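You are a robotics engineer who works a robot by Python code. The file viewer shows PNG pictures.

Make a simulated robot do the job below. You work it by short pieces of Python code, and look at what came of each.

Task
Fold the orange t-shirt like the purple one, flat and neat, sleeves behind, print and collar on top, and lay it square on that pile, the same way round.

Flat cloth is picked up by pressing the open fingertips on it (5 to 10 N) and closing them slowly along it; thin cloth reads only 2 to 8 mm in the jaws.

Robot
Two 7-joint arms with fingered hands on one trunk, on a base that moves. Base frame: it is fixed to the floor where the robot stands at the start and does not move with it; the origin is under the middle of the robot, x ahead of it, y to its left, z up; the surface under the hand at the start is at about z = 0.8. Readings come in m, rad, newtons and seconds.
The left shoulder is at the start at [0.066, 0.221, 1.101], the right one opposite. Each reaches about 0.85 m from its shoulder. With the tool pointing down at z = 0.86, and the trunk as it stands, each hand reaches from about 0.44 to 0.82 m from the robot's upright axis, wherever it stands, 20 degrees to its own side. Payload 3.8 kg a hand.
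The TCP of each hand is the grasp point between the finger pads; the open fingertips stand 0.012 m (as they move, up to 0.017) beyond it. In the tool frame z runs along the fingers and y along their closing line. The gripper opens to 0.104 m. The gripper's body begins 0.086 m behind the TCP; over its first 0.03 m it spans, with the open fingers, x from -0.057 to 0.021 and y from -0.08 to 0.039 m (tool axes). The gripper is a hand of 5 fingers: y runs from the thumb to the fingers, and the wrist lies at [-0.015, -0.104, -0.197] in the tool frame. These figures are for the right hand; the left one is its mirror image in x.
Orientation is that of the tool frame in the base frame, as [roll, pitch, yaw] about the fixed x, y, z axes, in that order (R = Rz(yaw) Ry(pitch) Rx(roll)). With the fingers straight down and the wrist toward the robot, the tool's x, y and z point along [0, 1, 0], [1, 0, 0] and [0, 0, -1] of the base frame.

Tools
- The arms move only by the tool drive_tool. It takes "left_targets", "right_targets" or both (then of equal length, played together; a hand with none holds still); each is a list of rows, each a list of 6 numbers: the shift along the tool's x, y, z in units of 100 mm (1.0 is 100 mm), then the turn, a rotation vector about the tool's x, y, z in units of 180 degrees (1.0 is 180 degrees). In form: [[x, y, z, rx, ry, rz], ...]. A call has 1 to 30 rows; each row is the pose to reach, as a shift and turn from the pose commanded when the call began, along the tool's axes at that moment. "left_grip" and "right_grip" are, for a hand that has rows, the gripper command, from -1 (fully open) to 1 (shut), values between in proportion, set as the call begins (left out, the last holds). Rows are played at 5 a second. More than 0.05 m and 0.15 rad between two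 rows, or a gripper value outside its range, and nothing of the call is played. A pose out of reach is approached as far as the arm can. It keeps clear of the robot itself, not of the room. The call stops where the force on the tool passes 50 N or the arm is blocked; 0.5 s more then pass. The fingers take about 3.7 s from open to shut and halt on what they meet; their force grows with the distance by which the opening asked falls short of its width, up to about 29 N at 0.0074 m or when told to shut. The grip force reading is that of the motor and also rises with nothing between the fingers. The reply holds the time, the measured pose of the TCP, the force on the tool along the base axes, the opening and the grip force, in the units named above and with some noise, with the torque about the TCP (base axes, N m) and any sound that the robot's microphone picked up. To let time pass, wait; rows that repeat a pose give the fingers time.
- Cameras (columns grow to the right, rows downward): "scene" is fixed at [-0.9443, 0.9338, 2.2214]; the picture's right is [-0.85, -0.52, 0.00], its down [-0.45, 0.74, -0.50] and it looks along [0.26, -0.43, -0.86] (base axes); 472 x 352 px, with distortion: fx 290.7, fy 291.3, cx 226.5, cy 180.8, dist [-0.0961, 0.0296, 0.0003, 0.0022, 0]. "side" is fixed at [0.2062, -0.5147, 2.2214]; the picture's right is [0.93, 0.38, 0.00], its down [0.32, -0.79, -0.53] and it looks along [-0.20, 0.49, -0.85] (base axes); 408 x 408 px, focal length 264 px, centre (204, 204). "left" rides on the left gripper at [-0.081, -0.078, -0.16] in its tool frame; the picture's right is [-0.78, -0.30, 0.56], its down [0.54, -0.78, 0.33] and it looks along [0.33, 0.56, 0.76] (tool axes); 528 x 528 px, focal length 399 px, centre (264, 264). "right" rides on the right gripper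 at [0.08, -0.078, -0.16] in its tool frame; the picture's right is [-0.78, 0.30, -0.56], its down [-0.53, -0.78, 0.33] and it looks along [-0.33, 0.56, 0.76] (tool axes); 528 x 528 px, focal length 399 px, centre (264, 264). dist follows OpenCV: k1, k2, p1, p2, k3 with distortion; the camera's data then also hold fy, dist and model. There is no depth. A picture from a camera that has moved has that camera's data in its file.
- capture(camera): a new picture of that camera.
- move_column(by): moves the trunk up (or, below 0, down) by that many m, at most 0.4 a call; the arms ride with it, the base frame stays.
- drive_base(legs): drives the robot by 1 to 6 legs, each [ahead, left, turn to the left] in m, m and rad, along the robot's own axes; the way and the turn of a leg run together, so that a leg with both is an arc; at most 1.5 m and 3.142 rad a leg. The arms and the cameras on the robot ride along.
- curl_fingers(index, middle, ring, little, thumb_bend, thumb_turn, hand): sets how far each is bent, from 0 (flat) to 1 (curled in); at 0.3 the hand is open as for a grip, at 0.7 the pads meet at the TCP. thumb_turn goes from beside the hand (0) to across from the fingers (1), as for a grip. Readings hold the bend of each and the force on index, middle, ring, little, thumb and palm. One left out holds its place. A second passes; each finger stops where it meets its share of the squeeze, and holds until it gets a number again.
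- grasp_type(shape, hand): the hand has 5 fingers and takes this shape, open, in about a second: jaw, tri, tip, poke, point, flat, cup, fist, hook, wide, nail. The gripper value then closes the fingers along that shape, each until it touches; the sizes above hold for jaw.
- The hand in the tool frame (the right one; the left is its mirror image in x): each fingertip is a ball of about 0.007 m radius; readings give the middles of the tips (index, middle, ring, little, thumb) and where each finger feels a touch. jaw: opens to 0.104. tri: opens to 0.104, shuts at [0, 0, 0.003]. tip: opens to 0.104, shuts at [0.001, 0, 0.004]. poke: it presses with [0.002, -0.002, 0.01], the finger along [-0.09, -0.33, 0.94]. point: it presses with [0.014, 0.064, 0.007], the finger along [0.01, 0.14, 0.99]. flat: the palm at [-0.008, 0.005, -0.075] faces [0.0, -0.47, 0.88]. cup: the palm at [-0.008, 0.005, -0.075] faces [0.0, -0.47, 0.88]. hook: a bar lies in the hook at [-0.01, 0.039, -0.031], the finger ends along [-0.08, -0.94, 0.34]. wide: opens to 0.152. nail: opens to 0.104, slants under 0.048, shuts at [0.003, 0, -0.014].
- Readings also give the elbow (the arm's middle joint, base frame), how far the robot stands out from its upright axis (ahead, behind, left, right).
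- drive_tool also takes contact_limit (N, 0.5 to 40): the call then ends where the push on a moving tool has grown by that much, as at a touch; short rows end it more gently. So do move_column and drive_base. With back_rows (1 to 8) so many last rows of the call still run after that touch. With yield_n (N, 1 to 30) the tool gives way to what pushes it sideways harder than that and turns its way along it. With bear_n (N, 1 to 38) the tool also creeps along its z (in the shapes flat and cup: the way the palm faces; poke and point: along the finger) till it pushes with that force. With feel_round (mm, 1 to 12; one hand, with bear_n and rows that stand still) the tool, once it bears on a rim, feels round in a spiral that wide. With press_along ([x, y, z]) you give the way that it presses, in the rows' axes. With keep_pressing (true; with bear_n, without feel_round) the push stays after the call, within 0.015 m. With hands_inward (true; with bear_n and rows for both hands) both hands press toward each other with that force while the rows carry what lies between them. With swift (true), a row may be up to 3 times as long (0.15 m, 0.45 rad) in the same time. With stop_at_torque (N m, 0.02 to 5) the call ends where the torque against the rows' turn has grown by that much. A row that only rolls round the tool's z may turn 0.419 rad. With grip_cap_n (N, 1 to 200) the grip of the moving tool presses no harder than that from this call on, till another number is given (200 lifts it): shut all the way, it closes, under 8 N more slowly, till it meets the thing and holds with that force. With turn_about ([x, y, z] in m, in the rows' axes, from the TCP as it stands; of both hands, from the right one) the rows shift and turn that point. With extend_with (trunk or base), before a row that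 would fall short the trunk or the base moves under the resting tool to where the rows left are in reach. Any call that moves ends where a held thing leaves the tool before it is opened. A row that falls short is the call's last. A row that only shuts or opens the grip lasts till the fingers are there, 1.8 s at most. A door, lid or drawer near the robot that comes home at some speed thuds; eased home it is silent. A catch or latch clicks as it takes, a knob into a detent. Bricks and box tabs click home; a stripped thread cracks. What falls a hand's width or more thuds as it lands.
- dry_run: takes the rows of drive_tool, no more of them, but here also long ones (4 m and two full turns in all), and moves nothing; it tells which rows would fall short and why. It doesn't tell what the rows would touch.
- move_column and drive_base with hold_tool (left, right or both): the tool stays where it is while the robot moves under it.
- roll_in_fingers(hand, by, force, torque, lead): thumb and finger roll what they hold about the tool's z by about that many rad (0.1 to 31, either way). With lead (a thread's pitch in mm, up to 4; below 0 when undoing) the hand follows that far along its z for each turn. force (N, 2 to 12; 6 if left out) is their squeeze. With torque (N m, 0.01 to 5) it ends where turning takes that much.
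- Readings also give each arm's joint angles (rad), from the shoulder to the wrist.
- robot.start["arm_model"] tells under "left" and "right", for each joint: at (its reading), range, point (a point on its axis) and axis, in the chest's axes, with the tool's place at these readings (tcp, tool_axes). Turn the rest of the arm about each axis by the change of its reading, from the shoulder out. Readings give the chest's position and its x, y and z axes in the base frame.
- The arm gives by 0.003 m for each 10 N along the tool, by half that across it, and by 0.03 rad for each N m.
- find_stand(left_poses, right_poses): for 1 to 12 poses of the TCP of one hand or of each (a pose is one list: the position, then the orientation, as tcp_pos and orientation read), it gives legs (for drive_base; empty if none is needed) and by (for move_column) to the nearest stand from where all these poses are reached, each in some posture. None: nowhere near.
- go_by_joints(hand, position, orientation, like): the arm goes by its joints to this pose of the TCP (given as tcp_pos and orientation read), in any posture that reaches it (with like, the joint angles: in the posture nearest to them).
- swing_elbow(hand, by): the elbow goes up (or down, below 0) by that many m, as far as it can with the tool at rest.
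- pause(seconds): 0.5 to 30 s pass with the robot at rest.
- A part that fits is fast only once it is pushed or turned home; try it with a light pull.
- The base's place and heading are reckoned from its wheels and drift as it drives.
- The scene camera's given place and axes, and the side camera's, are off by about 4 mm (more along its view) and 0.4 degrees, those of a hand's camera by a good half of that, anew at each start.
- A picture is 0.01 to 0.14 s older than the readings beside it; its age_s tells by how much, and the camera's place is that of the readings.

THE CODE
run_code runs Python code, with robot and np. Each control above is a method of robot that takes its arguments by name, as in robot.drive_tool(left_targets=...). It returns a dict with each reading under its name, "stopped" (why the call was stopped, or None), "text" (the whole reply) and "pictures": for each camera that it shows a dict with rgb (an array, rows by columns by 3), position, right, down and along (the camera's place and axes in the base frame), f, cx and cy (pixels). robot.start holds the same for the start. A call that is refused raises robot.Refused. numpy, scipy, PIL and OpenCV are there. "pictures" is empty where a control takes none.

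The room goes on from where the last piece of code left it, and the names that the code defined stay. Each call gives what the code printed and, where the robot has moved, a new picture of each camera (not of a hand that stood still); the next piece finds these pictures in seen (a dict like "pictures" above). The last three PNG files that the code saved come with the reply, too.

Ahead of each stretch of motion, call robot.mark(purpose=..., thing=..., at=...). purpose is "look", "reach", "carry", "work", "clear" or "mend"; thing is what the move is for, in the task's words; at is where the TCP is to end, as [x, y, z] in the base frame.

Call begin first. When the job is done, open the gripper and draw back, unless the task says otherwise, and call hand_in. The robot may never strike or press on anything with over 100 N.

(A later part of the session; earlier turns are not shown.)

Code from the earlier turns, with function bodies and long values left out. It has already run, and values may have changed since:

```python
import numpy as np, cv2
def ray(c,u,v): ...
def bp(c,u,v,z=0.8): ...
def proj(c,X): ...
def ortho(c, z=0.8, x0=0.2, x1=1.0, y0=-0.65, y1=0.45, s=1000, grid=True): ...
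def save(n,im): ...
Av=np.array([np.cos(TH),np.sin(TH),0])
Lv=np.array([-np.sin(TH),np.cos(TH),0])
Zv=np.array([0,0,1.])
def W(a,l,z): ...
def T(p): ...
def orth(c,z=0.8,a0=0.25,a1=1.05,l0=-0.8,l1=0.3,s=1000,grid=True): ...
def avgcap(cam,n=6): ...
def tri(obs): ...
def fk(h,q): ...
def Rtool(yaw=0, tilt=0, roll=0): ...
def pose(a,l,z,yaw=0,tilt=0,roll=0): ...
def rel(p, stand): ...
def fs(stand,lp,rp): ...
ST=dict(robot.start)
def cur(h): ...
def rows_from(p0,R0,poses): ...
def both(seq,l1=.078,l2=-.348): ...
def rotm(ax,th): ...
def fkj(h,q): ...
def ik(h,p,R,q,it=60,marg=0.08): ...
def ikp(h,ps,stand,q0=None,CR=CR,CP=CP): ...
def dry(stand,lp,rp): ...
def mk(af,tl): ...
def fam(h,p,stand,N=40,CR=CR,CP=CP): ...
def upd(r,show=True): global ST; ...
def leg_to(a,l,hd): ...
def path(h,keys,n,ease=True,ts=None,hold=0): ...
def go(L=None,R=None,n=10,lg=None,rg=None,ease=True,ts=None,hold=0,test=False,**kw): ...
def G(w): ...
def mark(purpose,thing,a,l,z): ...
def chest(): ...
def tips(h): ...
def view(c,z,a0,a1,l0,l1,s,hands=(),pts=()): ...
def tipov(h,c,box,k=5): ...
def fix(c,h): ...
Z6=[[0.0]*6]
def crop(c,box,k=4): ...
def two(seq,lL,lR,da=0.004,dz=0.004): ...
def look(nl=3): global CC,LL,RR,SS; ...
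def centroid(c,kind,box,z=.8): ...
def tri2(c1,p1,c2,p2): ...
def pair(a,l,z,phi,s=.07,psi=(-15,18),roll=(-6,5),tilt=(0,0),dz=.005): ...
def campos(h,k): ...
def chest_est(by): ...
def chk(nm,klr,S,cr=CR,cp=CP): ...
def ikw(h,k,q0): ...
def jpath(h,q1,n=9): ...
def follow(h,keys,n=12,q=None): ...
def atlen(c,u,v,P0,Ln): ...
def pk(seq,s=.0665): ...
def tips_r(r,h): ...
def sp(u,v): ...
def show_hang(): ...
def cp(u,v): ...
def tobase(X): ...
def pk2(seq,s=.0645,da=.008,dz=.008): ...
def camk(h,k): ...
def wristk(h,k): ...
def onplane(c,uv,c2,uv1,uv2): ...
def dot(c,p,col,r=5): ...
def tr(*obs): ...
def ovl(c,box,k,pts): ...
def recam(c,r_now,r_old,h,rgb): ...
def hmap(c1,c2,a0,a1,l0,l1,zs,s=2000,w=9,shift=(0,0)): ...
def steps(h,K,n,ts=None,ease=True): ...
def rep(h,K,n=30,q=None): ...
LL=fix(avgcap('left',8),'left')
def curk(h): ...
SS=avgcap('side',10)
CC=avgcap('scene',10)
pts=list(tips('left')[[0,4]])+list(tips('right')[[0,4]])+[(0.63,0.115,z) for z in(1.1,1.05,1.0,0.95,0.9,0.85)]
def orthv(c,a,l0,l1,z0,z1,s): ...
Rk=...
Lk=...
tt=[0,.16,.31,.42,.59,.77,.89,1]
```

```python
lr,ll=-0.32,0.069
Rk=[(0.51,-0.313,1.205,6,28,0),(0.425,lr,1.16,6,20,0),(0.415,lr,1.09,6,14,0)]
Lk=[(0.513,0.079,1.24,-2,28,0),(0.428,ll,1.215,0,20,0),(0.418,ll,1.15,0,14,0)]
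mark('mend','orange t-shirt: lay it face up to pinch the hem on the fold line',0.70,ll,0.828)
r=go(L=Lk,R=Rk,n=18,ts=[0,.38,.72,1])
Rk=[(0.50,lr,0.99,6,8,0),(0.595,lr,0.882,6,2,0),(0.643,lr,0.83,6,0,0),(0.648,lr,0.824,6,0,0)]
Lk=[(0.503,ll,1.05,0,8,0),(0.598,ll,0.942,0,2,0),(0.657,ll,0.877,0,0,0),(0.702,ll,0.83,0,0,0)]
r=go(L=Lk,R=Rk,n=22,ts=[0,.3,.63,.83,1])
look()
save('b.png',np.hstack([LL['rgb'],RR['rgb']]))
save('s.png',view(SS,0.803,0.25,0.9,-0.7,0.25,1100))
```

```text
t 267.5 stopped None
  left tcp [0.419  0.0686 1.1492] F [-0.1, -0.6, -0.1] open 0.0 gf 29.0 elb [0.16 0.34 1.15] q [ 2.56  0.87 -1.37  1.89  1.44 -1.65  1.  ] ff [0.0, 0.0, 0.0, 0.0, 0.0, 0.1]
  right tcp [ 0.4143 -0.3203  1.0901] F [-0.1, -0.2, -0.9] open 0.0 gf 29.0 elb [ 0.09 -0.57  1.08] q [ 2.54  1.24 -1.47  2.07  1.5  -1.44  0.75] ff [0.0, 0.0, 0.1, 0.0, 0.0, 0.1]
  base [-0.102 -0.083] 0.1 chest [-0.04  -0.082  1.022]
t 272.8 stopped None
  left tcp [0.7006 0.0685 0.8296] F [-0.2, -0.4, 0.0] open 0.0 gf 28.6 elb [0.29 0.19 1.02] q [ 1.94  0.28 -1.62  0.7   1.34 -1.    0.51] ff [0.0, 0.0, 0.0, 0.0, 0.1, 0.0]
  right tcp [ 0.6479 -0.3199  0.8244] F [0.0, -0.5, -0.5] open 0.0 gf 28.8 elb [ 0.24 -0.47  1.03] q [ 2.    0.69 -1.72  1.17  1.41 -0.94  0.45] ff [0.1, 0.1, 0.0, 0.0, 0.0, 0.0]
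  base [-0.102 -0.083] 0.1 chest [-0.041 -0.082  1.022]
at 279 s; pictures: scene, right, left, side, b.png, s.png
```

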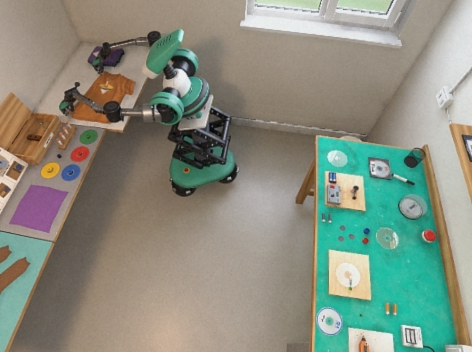

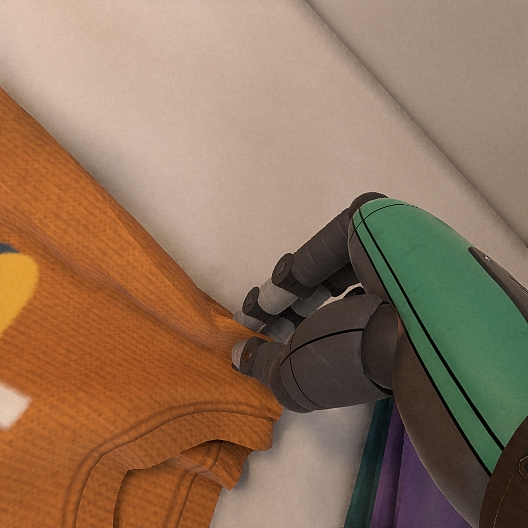

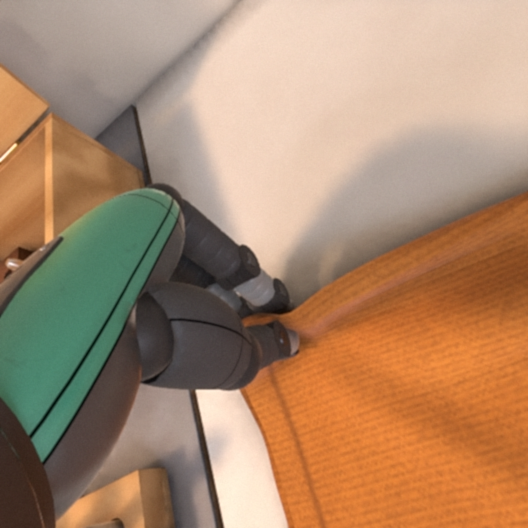

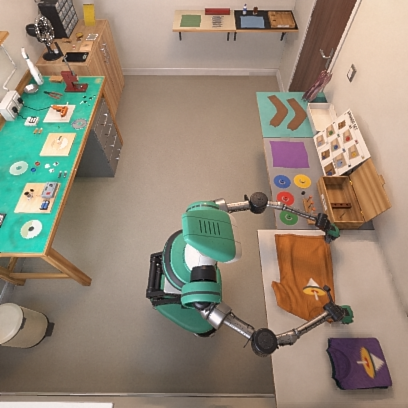

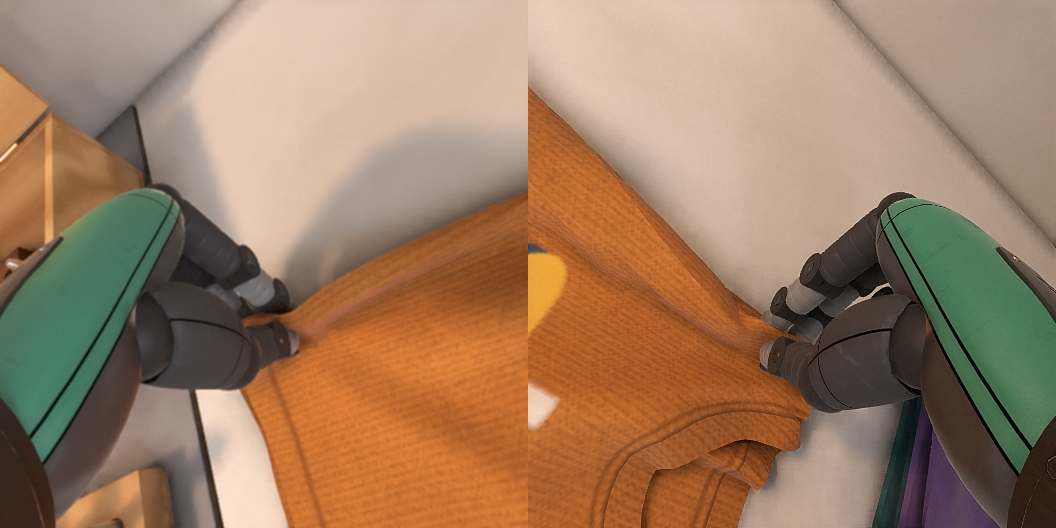

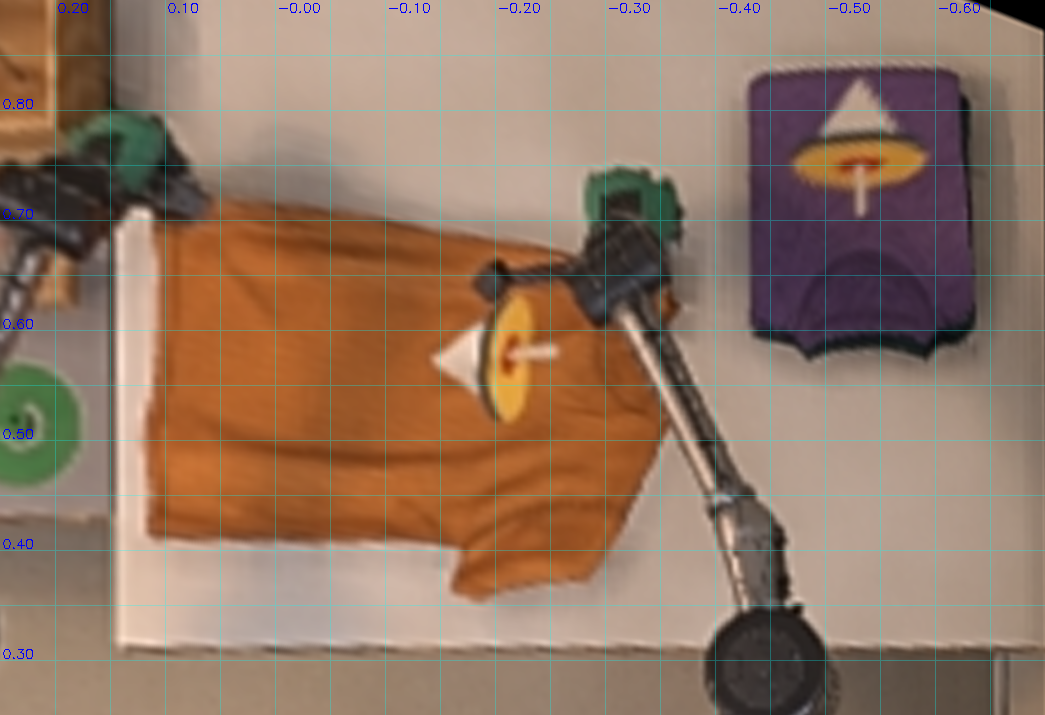

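```python
mark('reach','orange t-shirt: hem, on the far fold line',0.63,0.075,0.813)
r=upd(robot.drive_tool(left_targets=Z6*4,left_grip=G(0.04)))
r=go(L=[(0.695,0.072,0.862,0,0,0),(0.635,0.075,0.866,0,0,0)],n=8)
look()
save('l.png',view(LL,0.804,0.52,0.78,-0.10,0.16,3500,hands=('left',)))
save('s.png',view(SS,0.803,0.3,0.8,-0.45,0.2,1600))
```

```text
t 280.6 stopped None
  left tcp [0.7007 0.0685 0.83  ] F [-0.2, -0.4, 0.0] open 0.04 gf 0.0 elb [0.29 0.19 1.02] q [ 1.94  0.28 -1.62  0.7   1.34 -1.    0.51] ff [0.0, 0.0, 0.0, 0.0, 0.0, 0.1]
  right tcp [ 0.6479 -0.3199  0.8244] F [0.1, -0.4, -0.4] open 0.0 gf 28.6 elb [ 0.24 -0.47  1.03] q [ 2.    0.69 -1.72  1.17  1.41 -0.94  0.45] ff [0.0, 0.1, 0.1, 0.0, 0.1, 0.0]
  base [-0.102 -0.083] 0.1 chest [-0.041 -0.082  1.022]
t 282.6 stopped None
  left tcp [0.6353 0.075  0.8665] F [-0.2, -0.4, 0.0] open 0.04 gf 0.0 elb [0.26 0.27 1.05] q [ 2.04  0.57 -1.66  1.25  1.26 -1.11  0.77] ff [0.0, 0.1, 0.0, 0.0, 0.0, 0.1]
  right tcp [ 0.6478 -0.3198  0.8244] F [-0.3, -0.4, -0.6] open 0.0 gf 29.0 elb [ 0.24 -0.47  1.03] q [ 2.    0.69 -1.72  1.17  1.41 -0.94  0.45] ff [0.0, 0.1, 0.0, 0.0, 0.0, 0.0]
  base [-0.102 -0.083] 0.1 chest [-0.041 -0.082  1.022]
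at 283 s; pictures: scene, left, side, l.png, s.png
```

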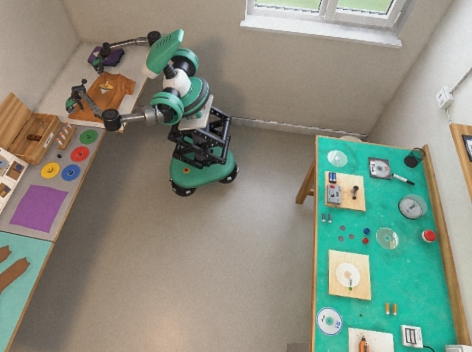

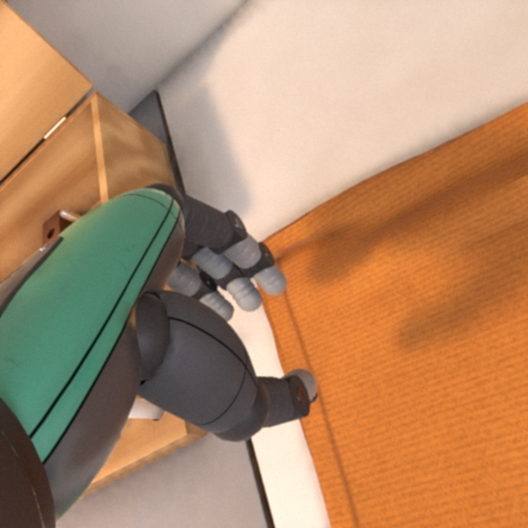

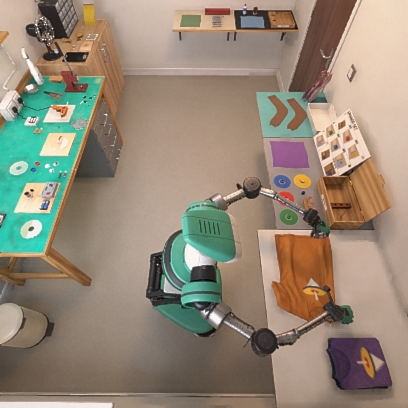

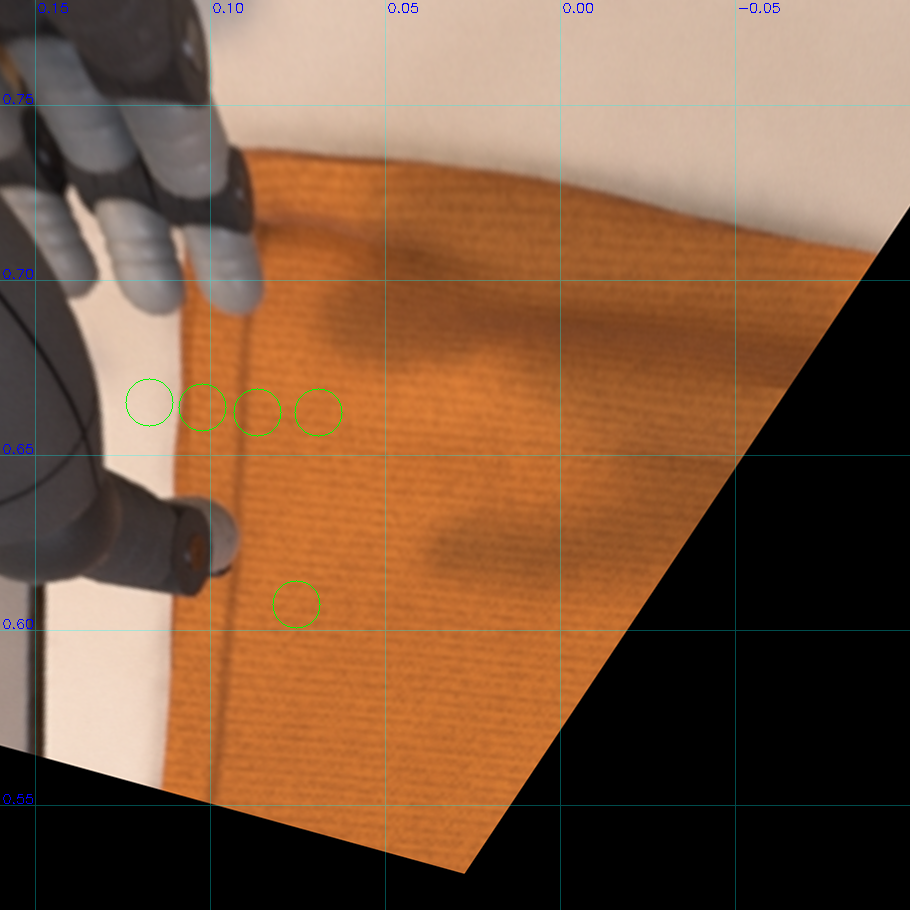

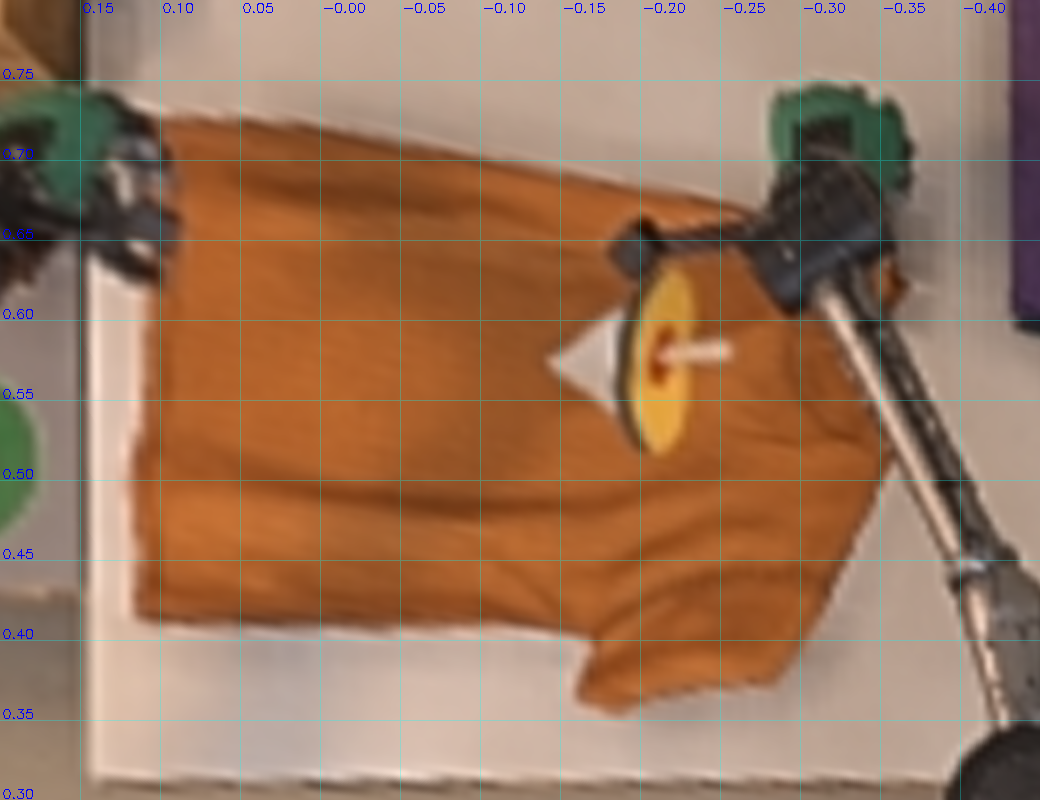

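```python
mark('reach','orange t-shirt: hem, on the far fold line',0.673,0.082,0.813)
r=go(L=[(0.668,0.081,0.842,-2,0,0),(0.673,0.082,0.824,-2,0,0)],n=7)
look();L2=LL
save('l.png',view(LL,0.806,0.56,0.78,-0.06,0.16,4000,hands=('left',)))
r=upd(robot.drive_tool(left_targets=Z6*5,bear_n=7))
r=upd(robot.drive_tool(left_targets=Z6*8,left_grip=1,bear_n=7))
print(np.round(ST['left_fingertips'],4))
look()
save('b.png',crop(LL,(150,150,528,528),2.6))
```

```text
t 284.5 stopped None
  left tcp [0.6729 0.0823 0.8232] F [-0.1, -0.6, -0.1] open 0.04 gf 0.0 elb [0.27 0.24 1.02] q [ 1.94  0.46 -1.64  1.    1.28 -1.    0.61] ff [0.0, 0.0, 0.0, 0.0, 0.0, 0.0]
  right tcp [ 0.6478 -0.3199  0.8245] F [-0.4, -0.4, -0.5] open 0.0 gf 29.1 elb [ 0.24 -0.47  1.03] q [ 2.    0.69 -1.72  1.17  1.41 -0.94  0.45] ff [0.0, 0.0, 0.0, 0.1, 0.1, 0.1]
  base [-0.102 -0.083] 0.1 chest [-0.041 -0.082  1.022]
t 285.7 stopped None
  left tcp [0.6734 0.0819 0.8149] F [0.0, -0.3, 6.0] open 0.0403 gf 0.0 elb [0.27 0.24 1.02] q [ 1.92  0.46 -1.64  1.    1.26 -0.98  0.62] ff [0.0, 0.0, 0.0, 0.0, 0.1, 0.1]
  right tcp [ 0.6472 -0.3203  0.8248] F [-0.3, -0.2, -0.6] open 0.0 gf 29.2 elb [ 0.24 -0.47  1.03] q [ 2.    0.69 -1.72  1.17  1.41 -0.93  0.45] ff [0.0, 0.0, 0.1, 0.0, 0.0, 0.0]
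  base [-0.102 -0.083] 0.1 chest [-0.042 -0.082  1.023]
t 289.6 stopped None
  left tcp [0.6729 0.0816 0.8149] F [-0.7, -1.0, 6.7] open 0.0 gf 28.6 elb [0.27 0.24 1.02] q [ 1.92  0.46 -1.63  1.    1.27 -0.99  0.61] ff [0.0, 0.0, 0.1, 0.1, 0.1, 0.0]
  right tcp [ 0.6471 -0.3202  0.8252] F [-0.3, -0.3, -0.7] open 0.0 gf 28.7 elb [ 0.24 -0.47  1.03] q [ 2.    0.69 -1.72  1.17  1.41 -0.94  0.45] ff [0.0, 0.1, 0.0, 0.1, 0.1, 0.0]
  base [-0.102 -0.083] 0.1 chest [-0.042 -0.082  1.023]
[[-0.0066  0.0048  0.0041]
 [ 0.007   0.004   0.0037]
 [ 0.0272 -0.0003 -0.0005]
 [ 0.0432  0.0022 -0.0131]
 [-0.0001 -0.011   0.0031]]
at 290 s; pictures: scene, left, side, l.png, b.png
```

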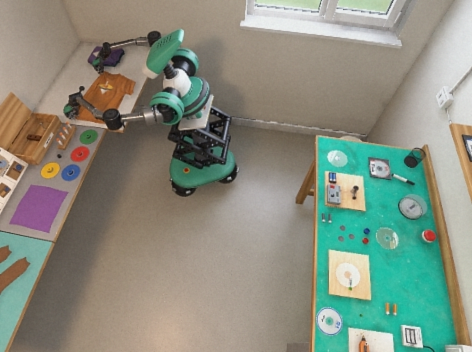

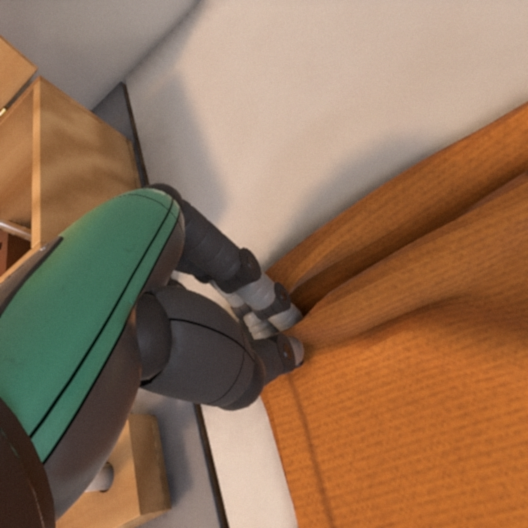

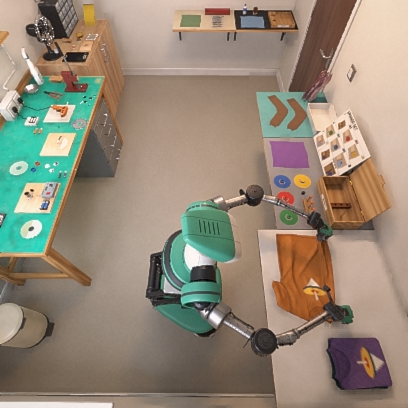

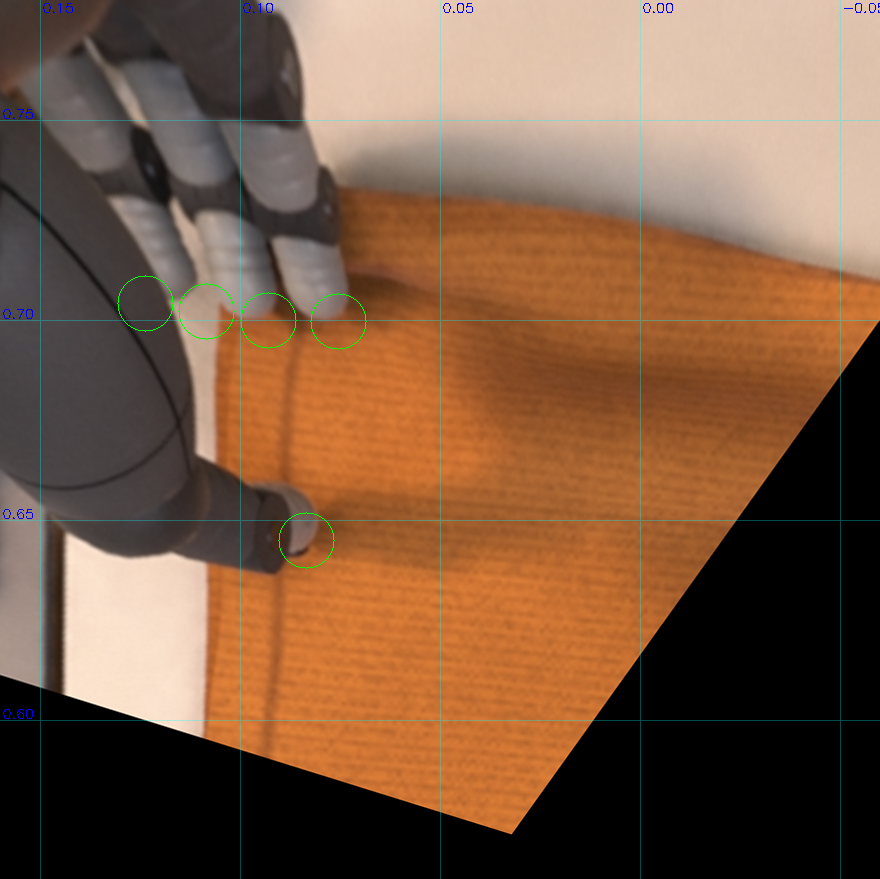

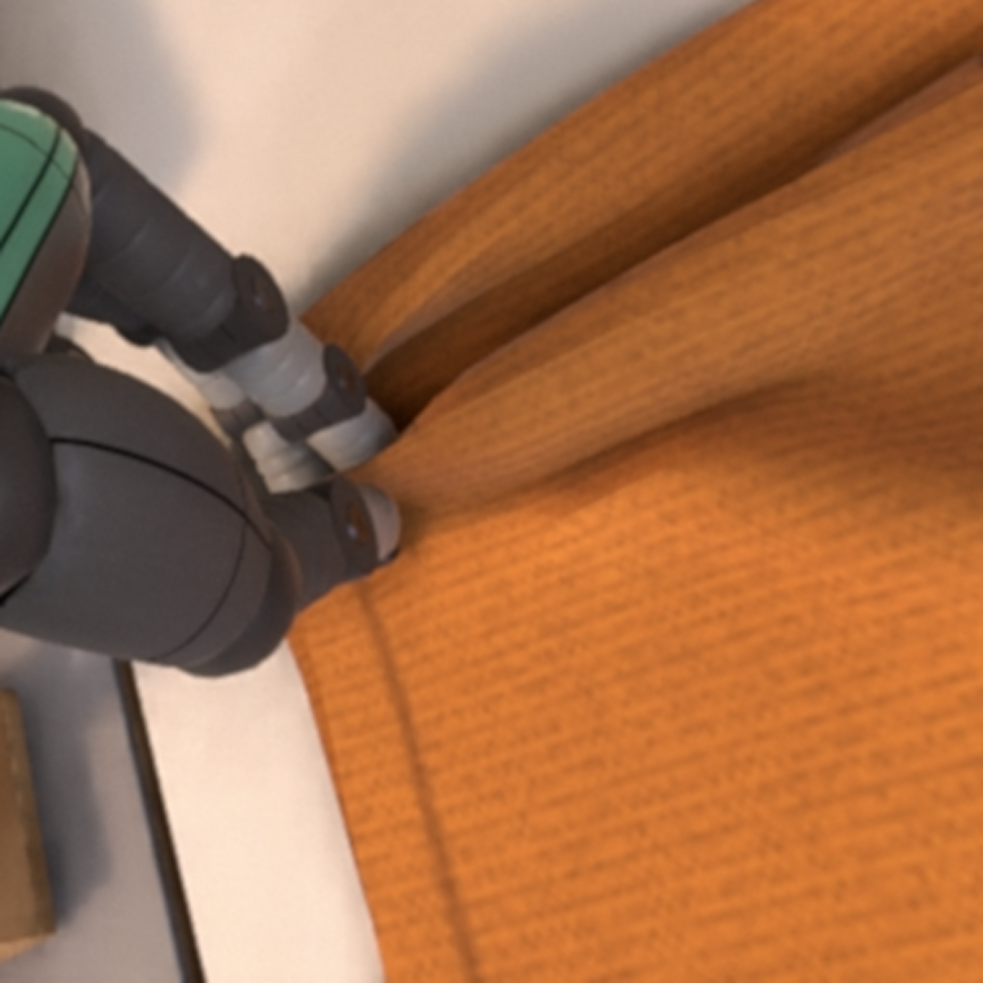

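```python
lr,ll=-0.326,0.078
seq=[(0.665,0.90,8),(0.695,1.05,32),(0.74,1.17,54),(0.772,1.205,62)]
Rk=[(a-(0.008 if i==0 else 0),lr+(0.003 if i==0 else 0),z,6,t,0) for i,(a,z,t) in enumerate(seq)]
Lk=[(a+0.004+(0.005 if i==0 else 0),ll+(0.002 if i==0 else 0),z+0.003,-2,t,0) for i,(a,z,t) in enumerate(seq)]
tt=[0,.2,.55,.85,1]
rep('left',Lk);rep('right',Rk);print(steps('left',Lk,24,tt),steps('right',Rk,24,tt))
mark('work','orange t-shirt: fold the first side behind',*Rk[-1][:3])
r=go(L=Lk,R=Rk,n=24,ts=tt,hold=3)
look()
save('b.png',np.hstack([LL['rgb'],RR['rgb']]))
save('v.png',np.hstack([orthv(SS,0.78,-0.44,0.2,0.78,1.28,1150),orthv(CC,0.78,-0.44,0.2,0.78,1.28,1150)]))
```

```text
left [ 2.2   0.37 -1.5   0.82  0.42 -0.46  1.13] 0.0005 elb [0.26 0.22 1.1 ] wr [0.55 0.1  1.21] cam [0.6  0.   1.21]
right [ 2.2   0.54 -1.51  0.82  0.79 -0.27  0.78] 0.0005 elb [ 0.25 -0.43  1.09] wr [ 0.55 -0.36  1.21] cam [ 0.59 -0.27  1.21]
(np.float64(0.031), 0.093) (np.float64(0.032), 0.092)
t 295.1 stopped None
  left tcp [0.7779 0.0768 1.2023] F [0.5, -0.6, -0.2] open 0.0 gf 28.9 elb [0.27 0.22 1.1 ] q [ 2.18  0.37 -1.48  0.82  0.41 -0.46  1.12] ff [0.1, 0.0, 0.1, 0.0, 0.0, 0.1]
  right tcp [ 0.7736 -0.3267  1.2035] F [-0.4, -0.3, -0.7] open 0.0 gf 29.4 elb [ 0.25 -0.43  1.09] q [ 2.19  0.54 -1.5   0.82  0.77 -0.27  0.8 ] ff [0.0, 0.0, 0.0, 0.0, 0.0, 0.0]
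  base [-0.102 -0.083] 0.1 chest [-0.042 -0.082  1.025]
at 296 s; pictures: scene, right, left, side, b.png, v.png
```

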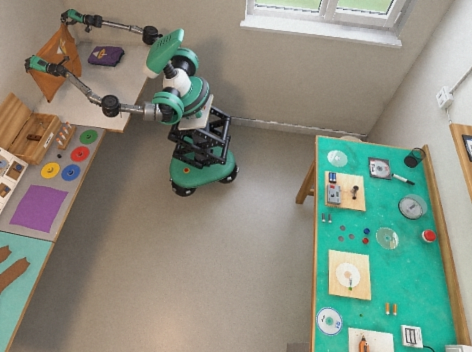

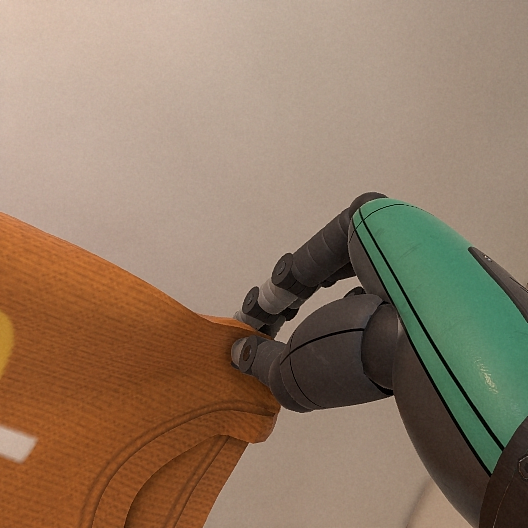

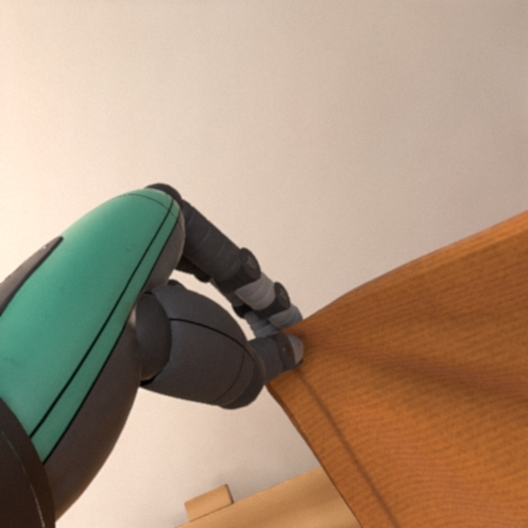

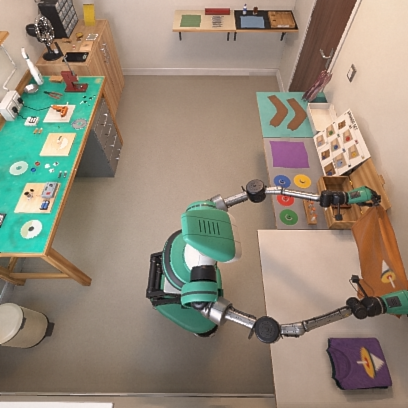

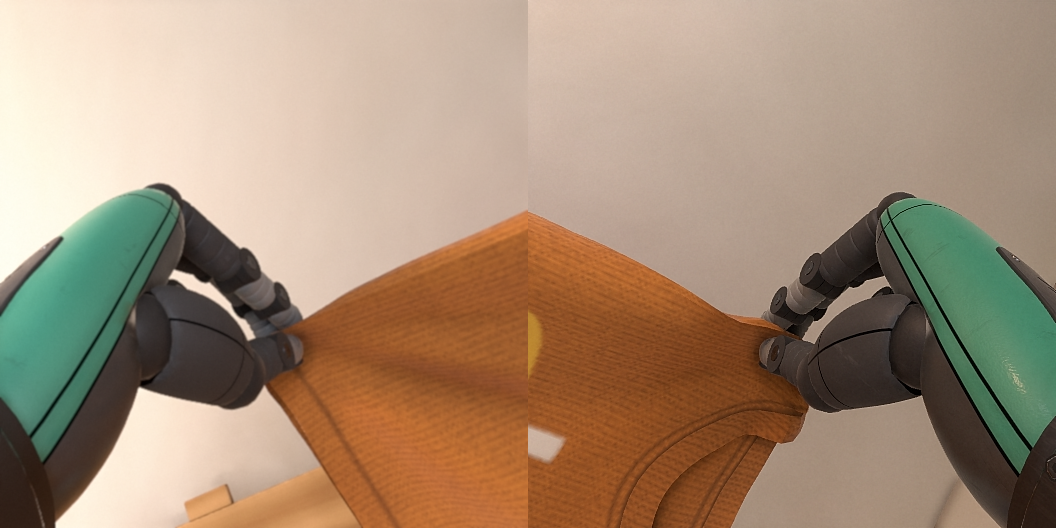

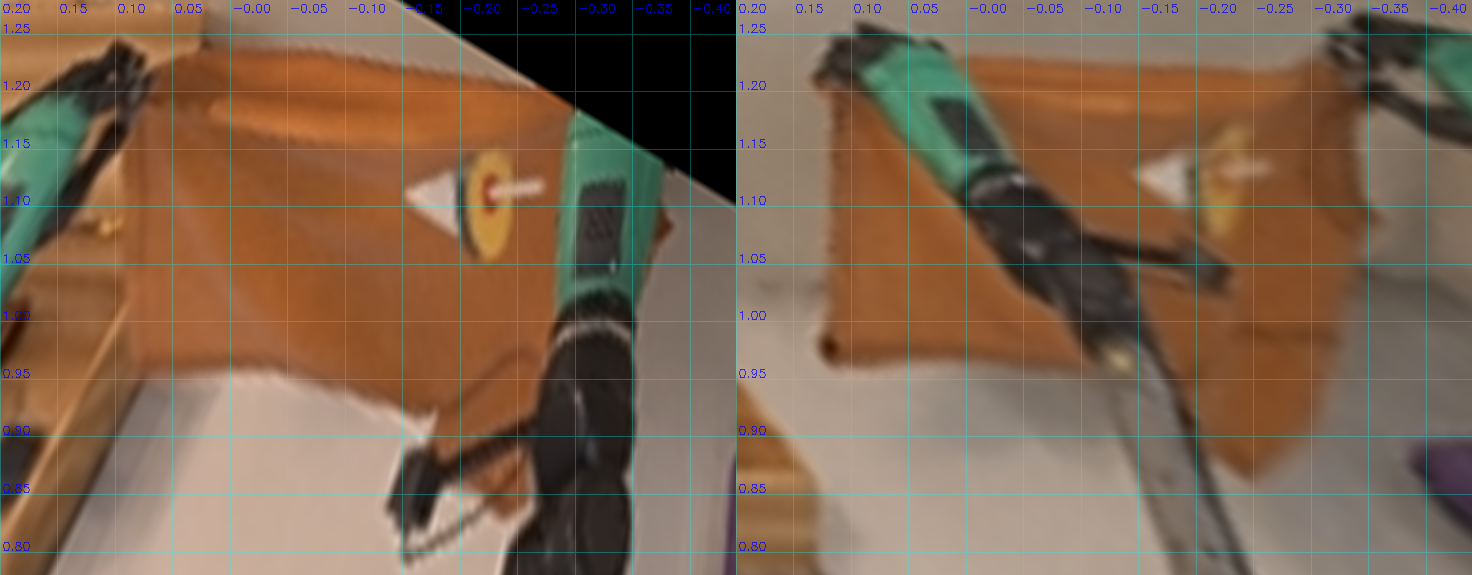

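```python
seq=[(0.765,1.165,60),(0.695,1.08,52),(0.555,0.94,38),(0.445,0.842,28),(0.39,0.824,25)]
Rk=[(a,lr,z,6,t,0) for a,z,t in seq];Lk=[(a+0.004,ll,z+0.003,-2,t,0) for a,z,t in seq]
tt=[0,.08,.27,.60,.87,1]
rep('left',Lk);rep('right',Rk);print(steps('left',Lk,28,tt),steps('right',Rk,28,tt))
mark('work','orange t-shirt: lay it face down, first side folded',*Rk[-1][:3])
r=go(L=Lk,R=Rk,n=28,ts=tt)
look()
save('b.png',np.hstack([LL['rgb'],RR['rgb']]))
save('s.png',view(SS,0.805,0.28,0.85,-0.48,0.2,1500))
```

```text
left [ 1.51  1.16 -1.38  2.43  0.35 -1.29  1.38] 0.0408 elb [0.13 0.39 0.96] wr [0.22 0.1  0.96] cam [0.25 0.   0.94]
right [ 1.66  1.61 -1.55  2.43  0.47 -0.74  1.2 ] 0.0374 elb [ 0.01 -0.6   1.01] wr [ 0.22 -0.36  0.96] cam [ 0.24 -0.26  0.94]
(np.float64(0.037), 0.045) (np.float64(0.037), 0.045)
DRY: left hand would fall short: row 25, 26, 27, 28 (row 25: joint 4 at its end (1 is at the shoulder); short by 0.01 m and 0.0 rad; the last pose is in reach with the trunk moved by 0.05 m; with extend_with the robot looks for a place from which the rows are in reach) | right hand would fall short: row 25, 26, 27, 28 (row 25: joint 4 at its end (1 is at the shoulder); short by 0.008 m and 0.0 rad; the last pose is in reach with the trunk moved by 0.05 m; with extend_with the robot looks for a place from which the rows are in reach)
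at 296 s; pictures: scene, side, b.png, s.png
```

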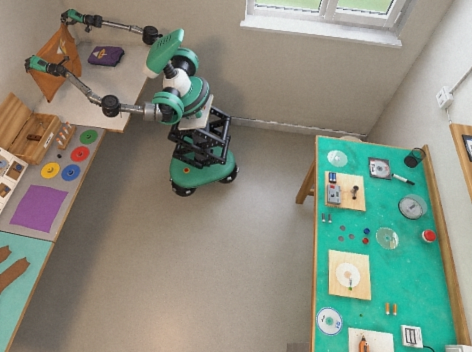

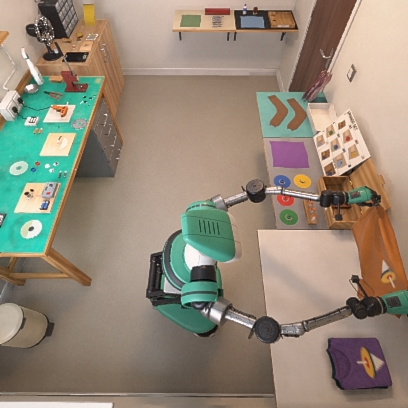

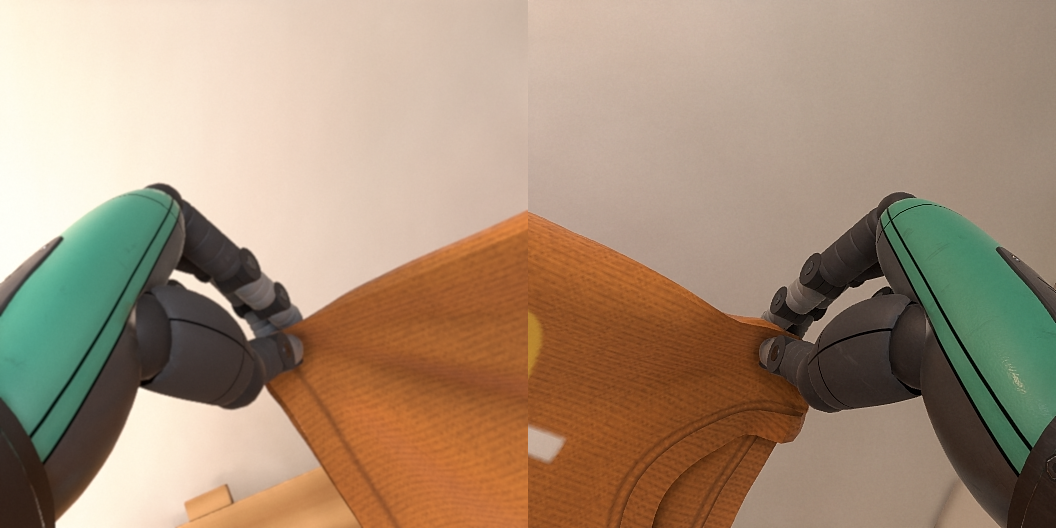

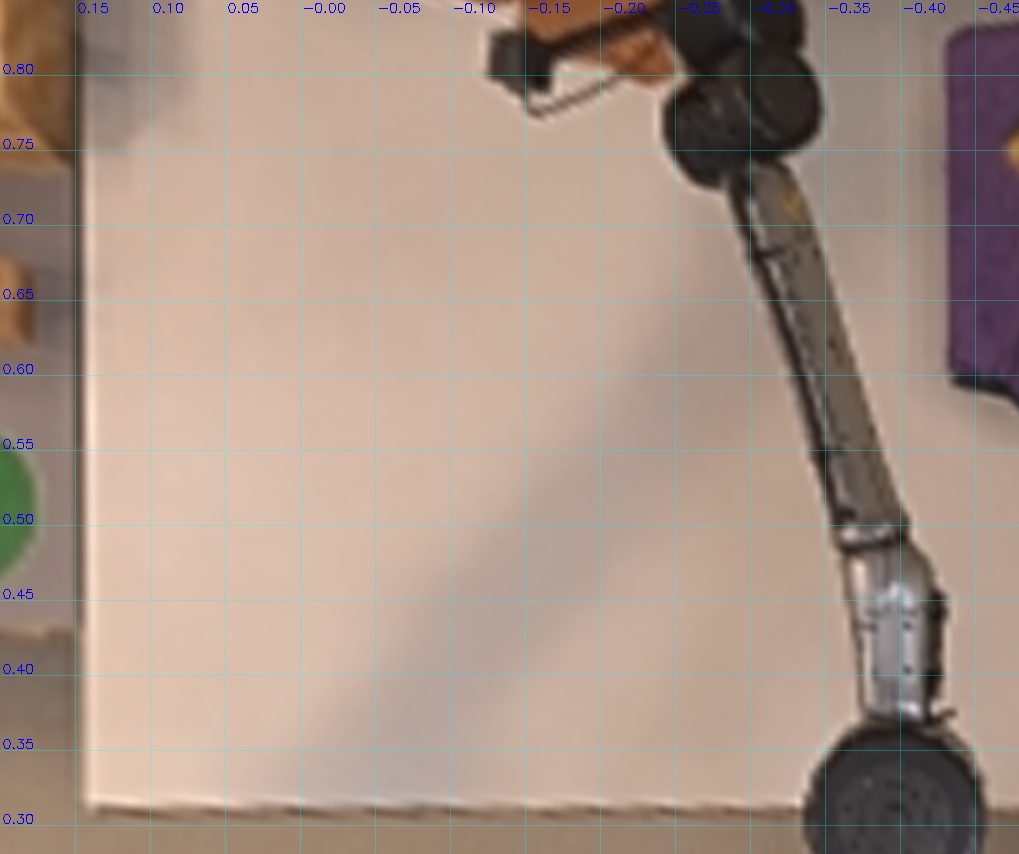

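```python
seq=[(0.765,1.165,60),(0.698,1.08,52),(0.56,0.94,37),(0.455,0.843,24),(0.407,0.823,18)]
Rk=[(a,lr,z,6,t,0) for a,z,t in seq];Lk=[(a+0.004,ll,z+0.004,-2,t,0) for a,z,t in seq]
rep('left',Lk);rep('right',Rk)
mark('work','orange t-shirt: lay it face down, first side folded',*Rk[-1][:3])
r=go(L=Lk,R=Rk,n=28,ts=tt)
look()
save('b.png',np.hstack([LL['rgb'],RR['rgb']]))
save('s.png',view(SS,0.805,0.28,0.85,-0.48,0.2,1500))
```

```text
left [ 1.8   1.19 -1.59  2.43  0.55 -1.26  1.39] 0.0116 elb [0.13 0.4  1.  ] wr [0.25 0.1  0.98] cam [0.28 0.   0.96]
right [ 1.74  1.55 -1.56  2.43  0.66 -0.89  1.1 ] 0.0102 elb [ 0.03 -0.6   1.01] wr [ 0.25 -0.36  0.98] cam [ 0.28 -0.26  0.95]
t 301.9 stopped None
  left tcp [0.4118 0.0785 0.8265] F [0.3, -0.5, -0.1] open 0.0 gf 29.3 elb [0.13 0.4  1.  ] q [ 1.84  1.22 -1.64  2.48  0.52 -1.26  1.42] ff [0.0, 0.1, 0.0, 0.0, 0.0, 0.1]
  right tcp [ 0.4066 -0.3277  0.8238] F [0.0, -0.1, -0.5] open 0.0 gf 29.4 elb [ 0.02 -0.6   1.01] q [ 1.74  1.59 -1.55  2.48  0.63 -0.9   1.12] ff [0.0, 0.0, 0.0, 0.0, 0.0, 0.0]
  base [-0.102 -0.083] 0.1 chest [-0.041 -0.082  1.023]
at 302 s; pictures: scene, right, left, side, b.png, s.png
```

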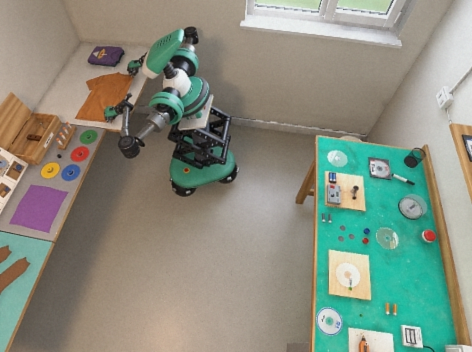

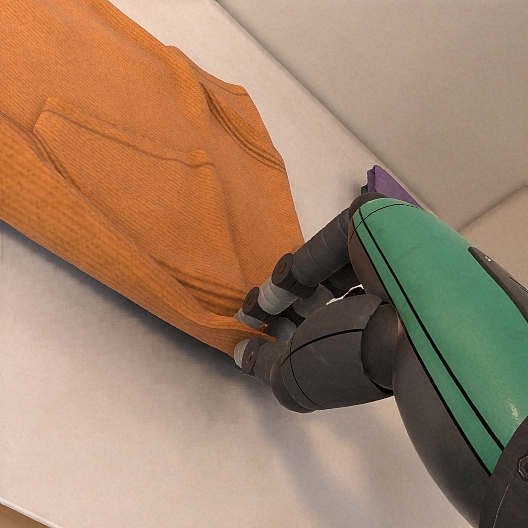

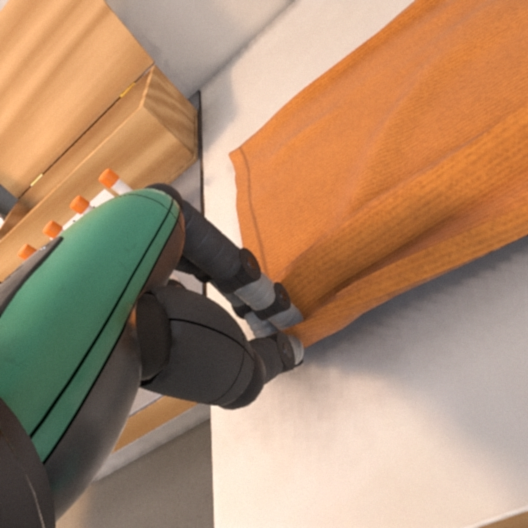

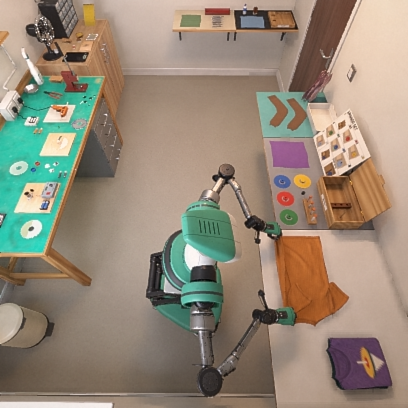

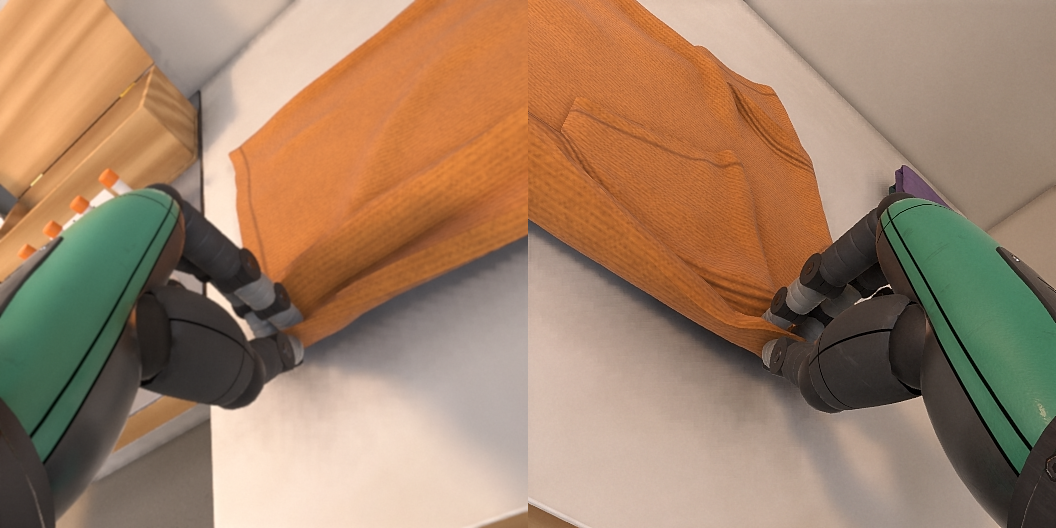

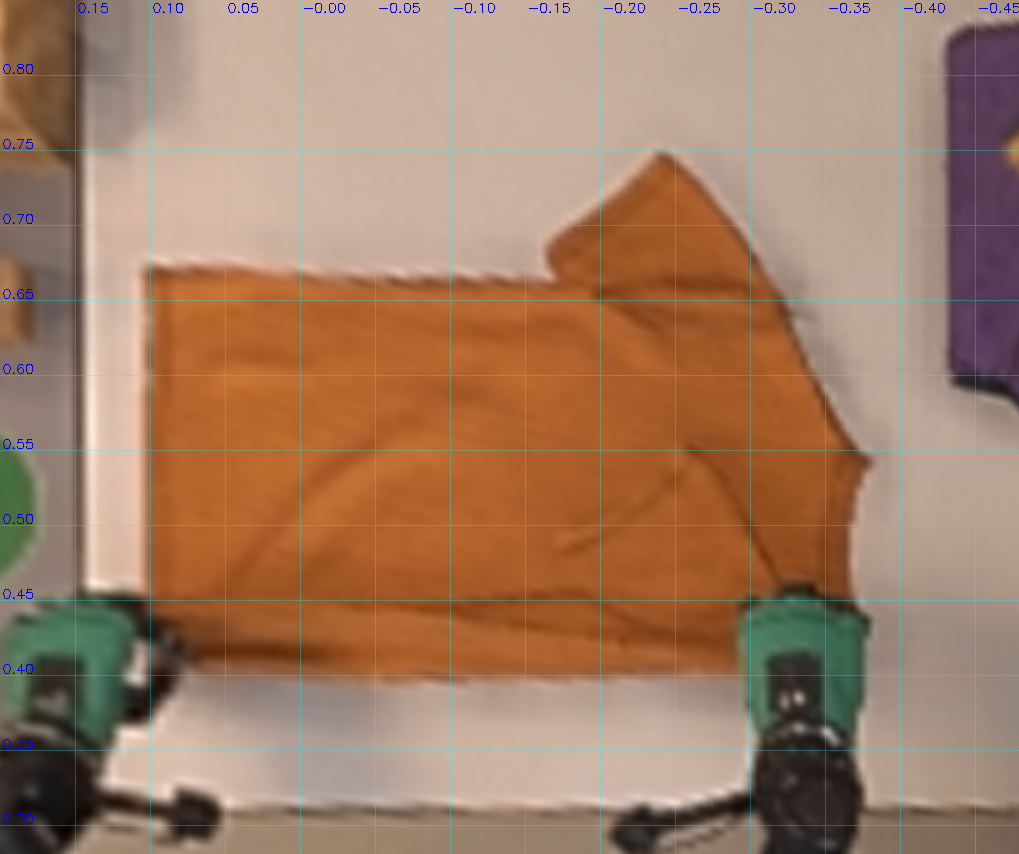

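```python
LL=fix(avgcap('left',6),'left');RR=fix(avgcap('right',6),'right')
save('l.png',view(LL,0.812,0.36,0.70,-0.16,0.16,3000))
save('r.png',view(RR,0.806,0.36,0.70,-0.42,-0.10,3000))
im=crop(LL,(220,60,528,380),3.2).astype('f4');g=im.mean(2,keepdims=True);im=np.clip((g-95)*2.6+120,0,255).repeat(3,2).astype('u1');save('b.png',im)
```

```text
at 302 s; pictures: l.png, r.png, b.png
```

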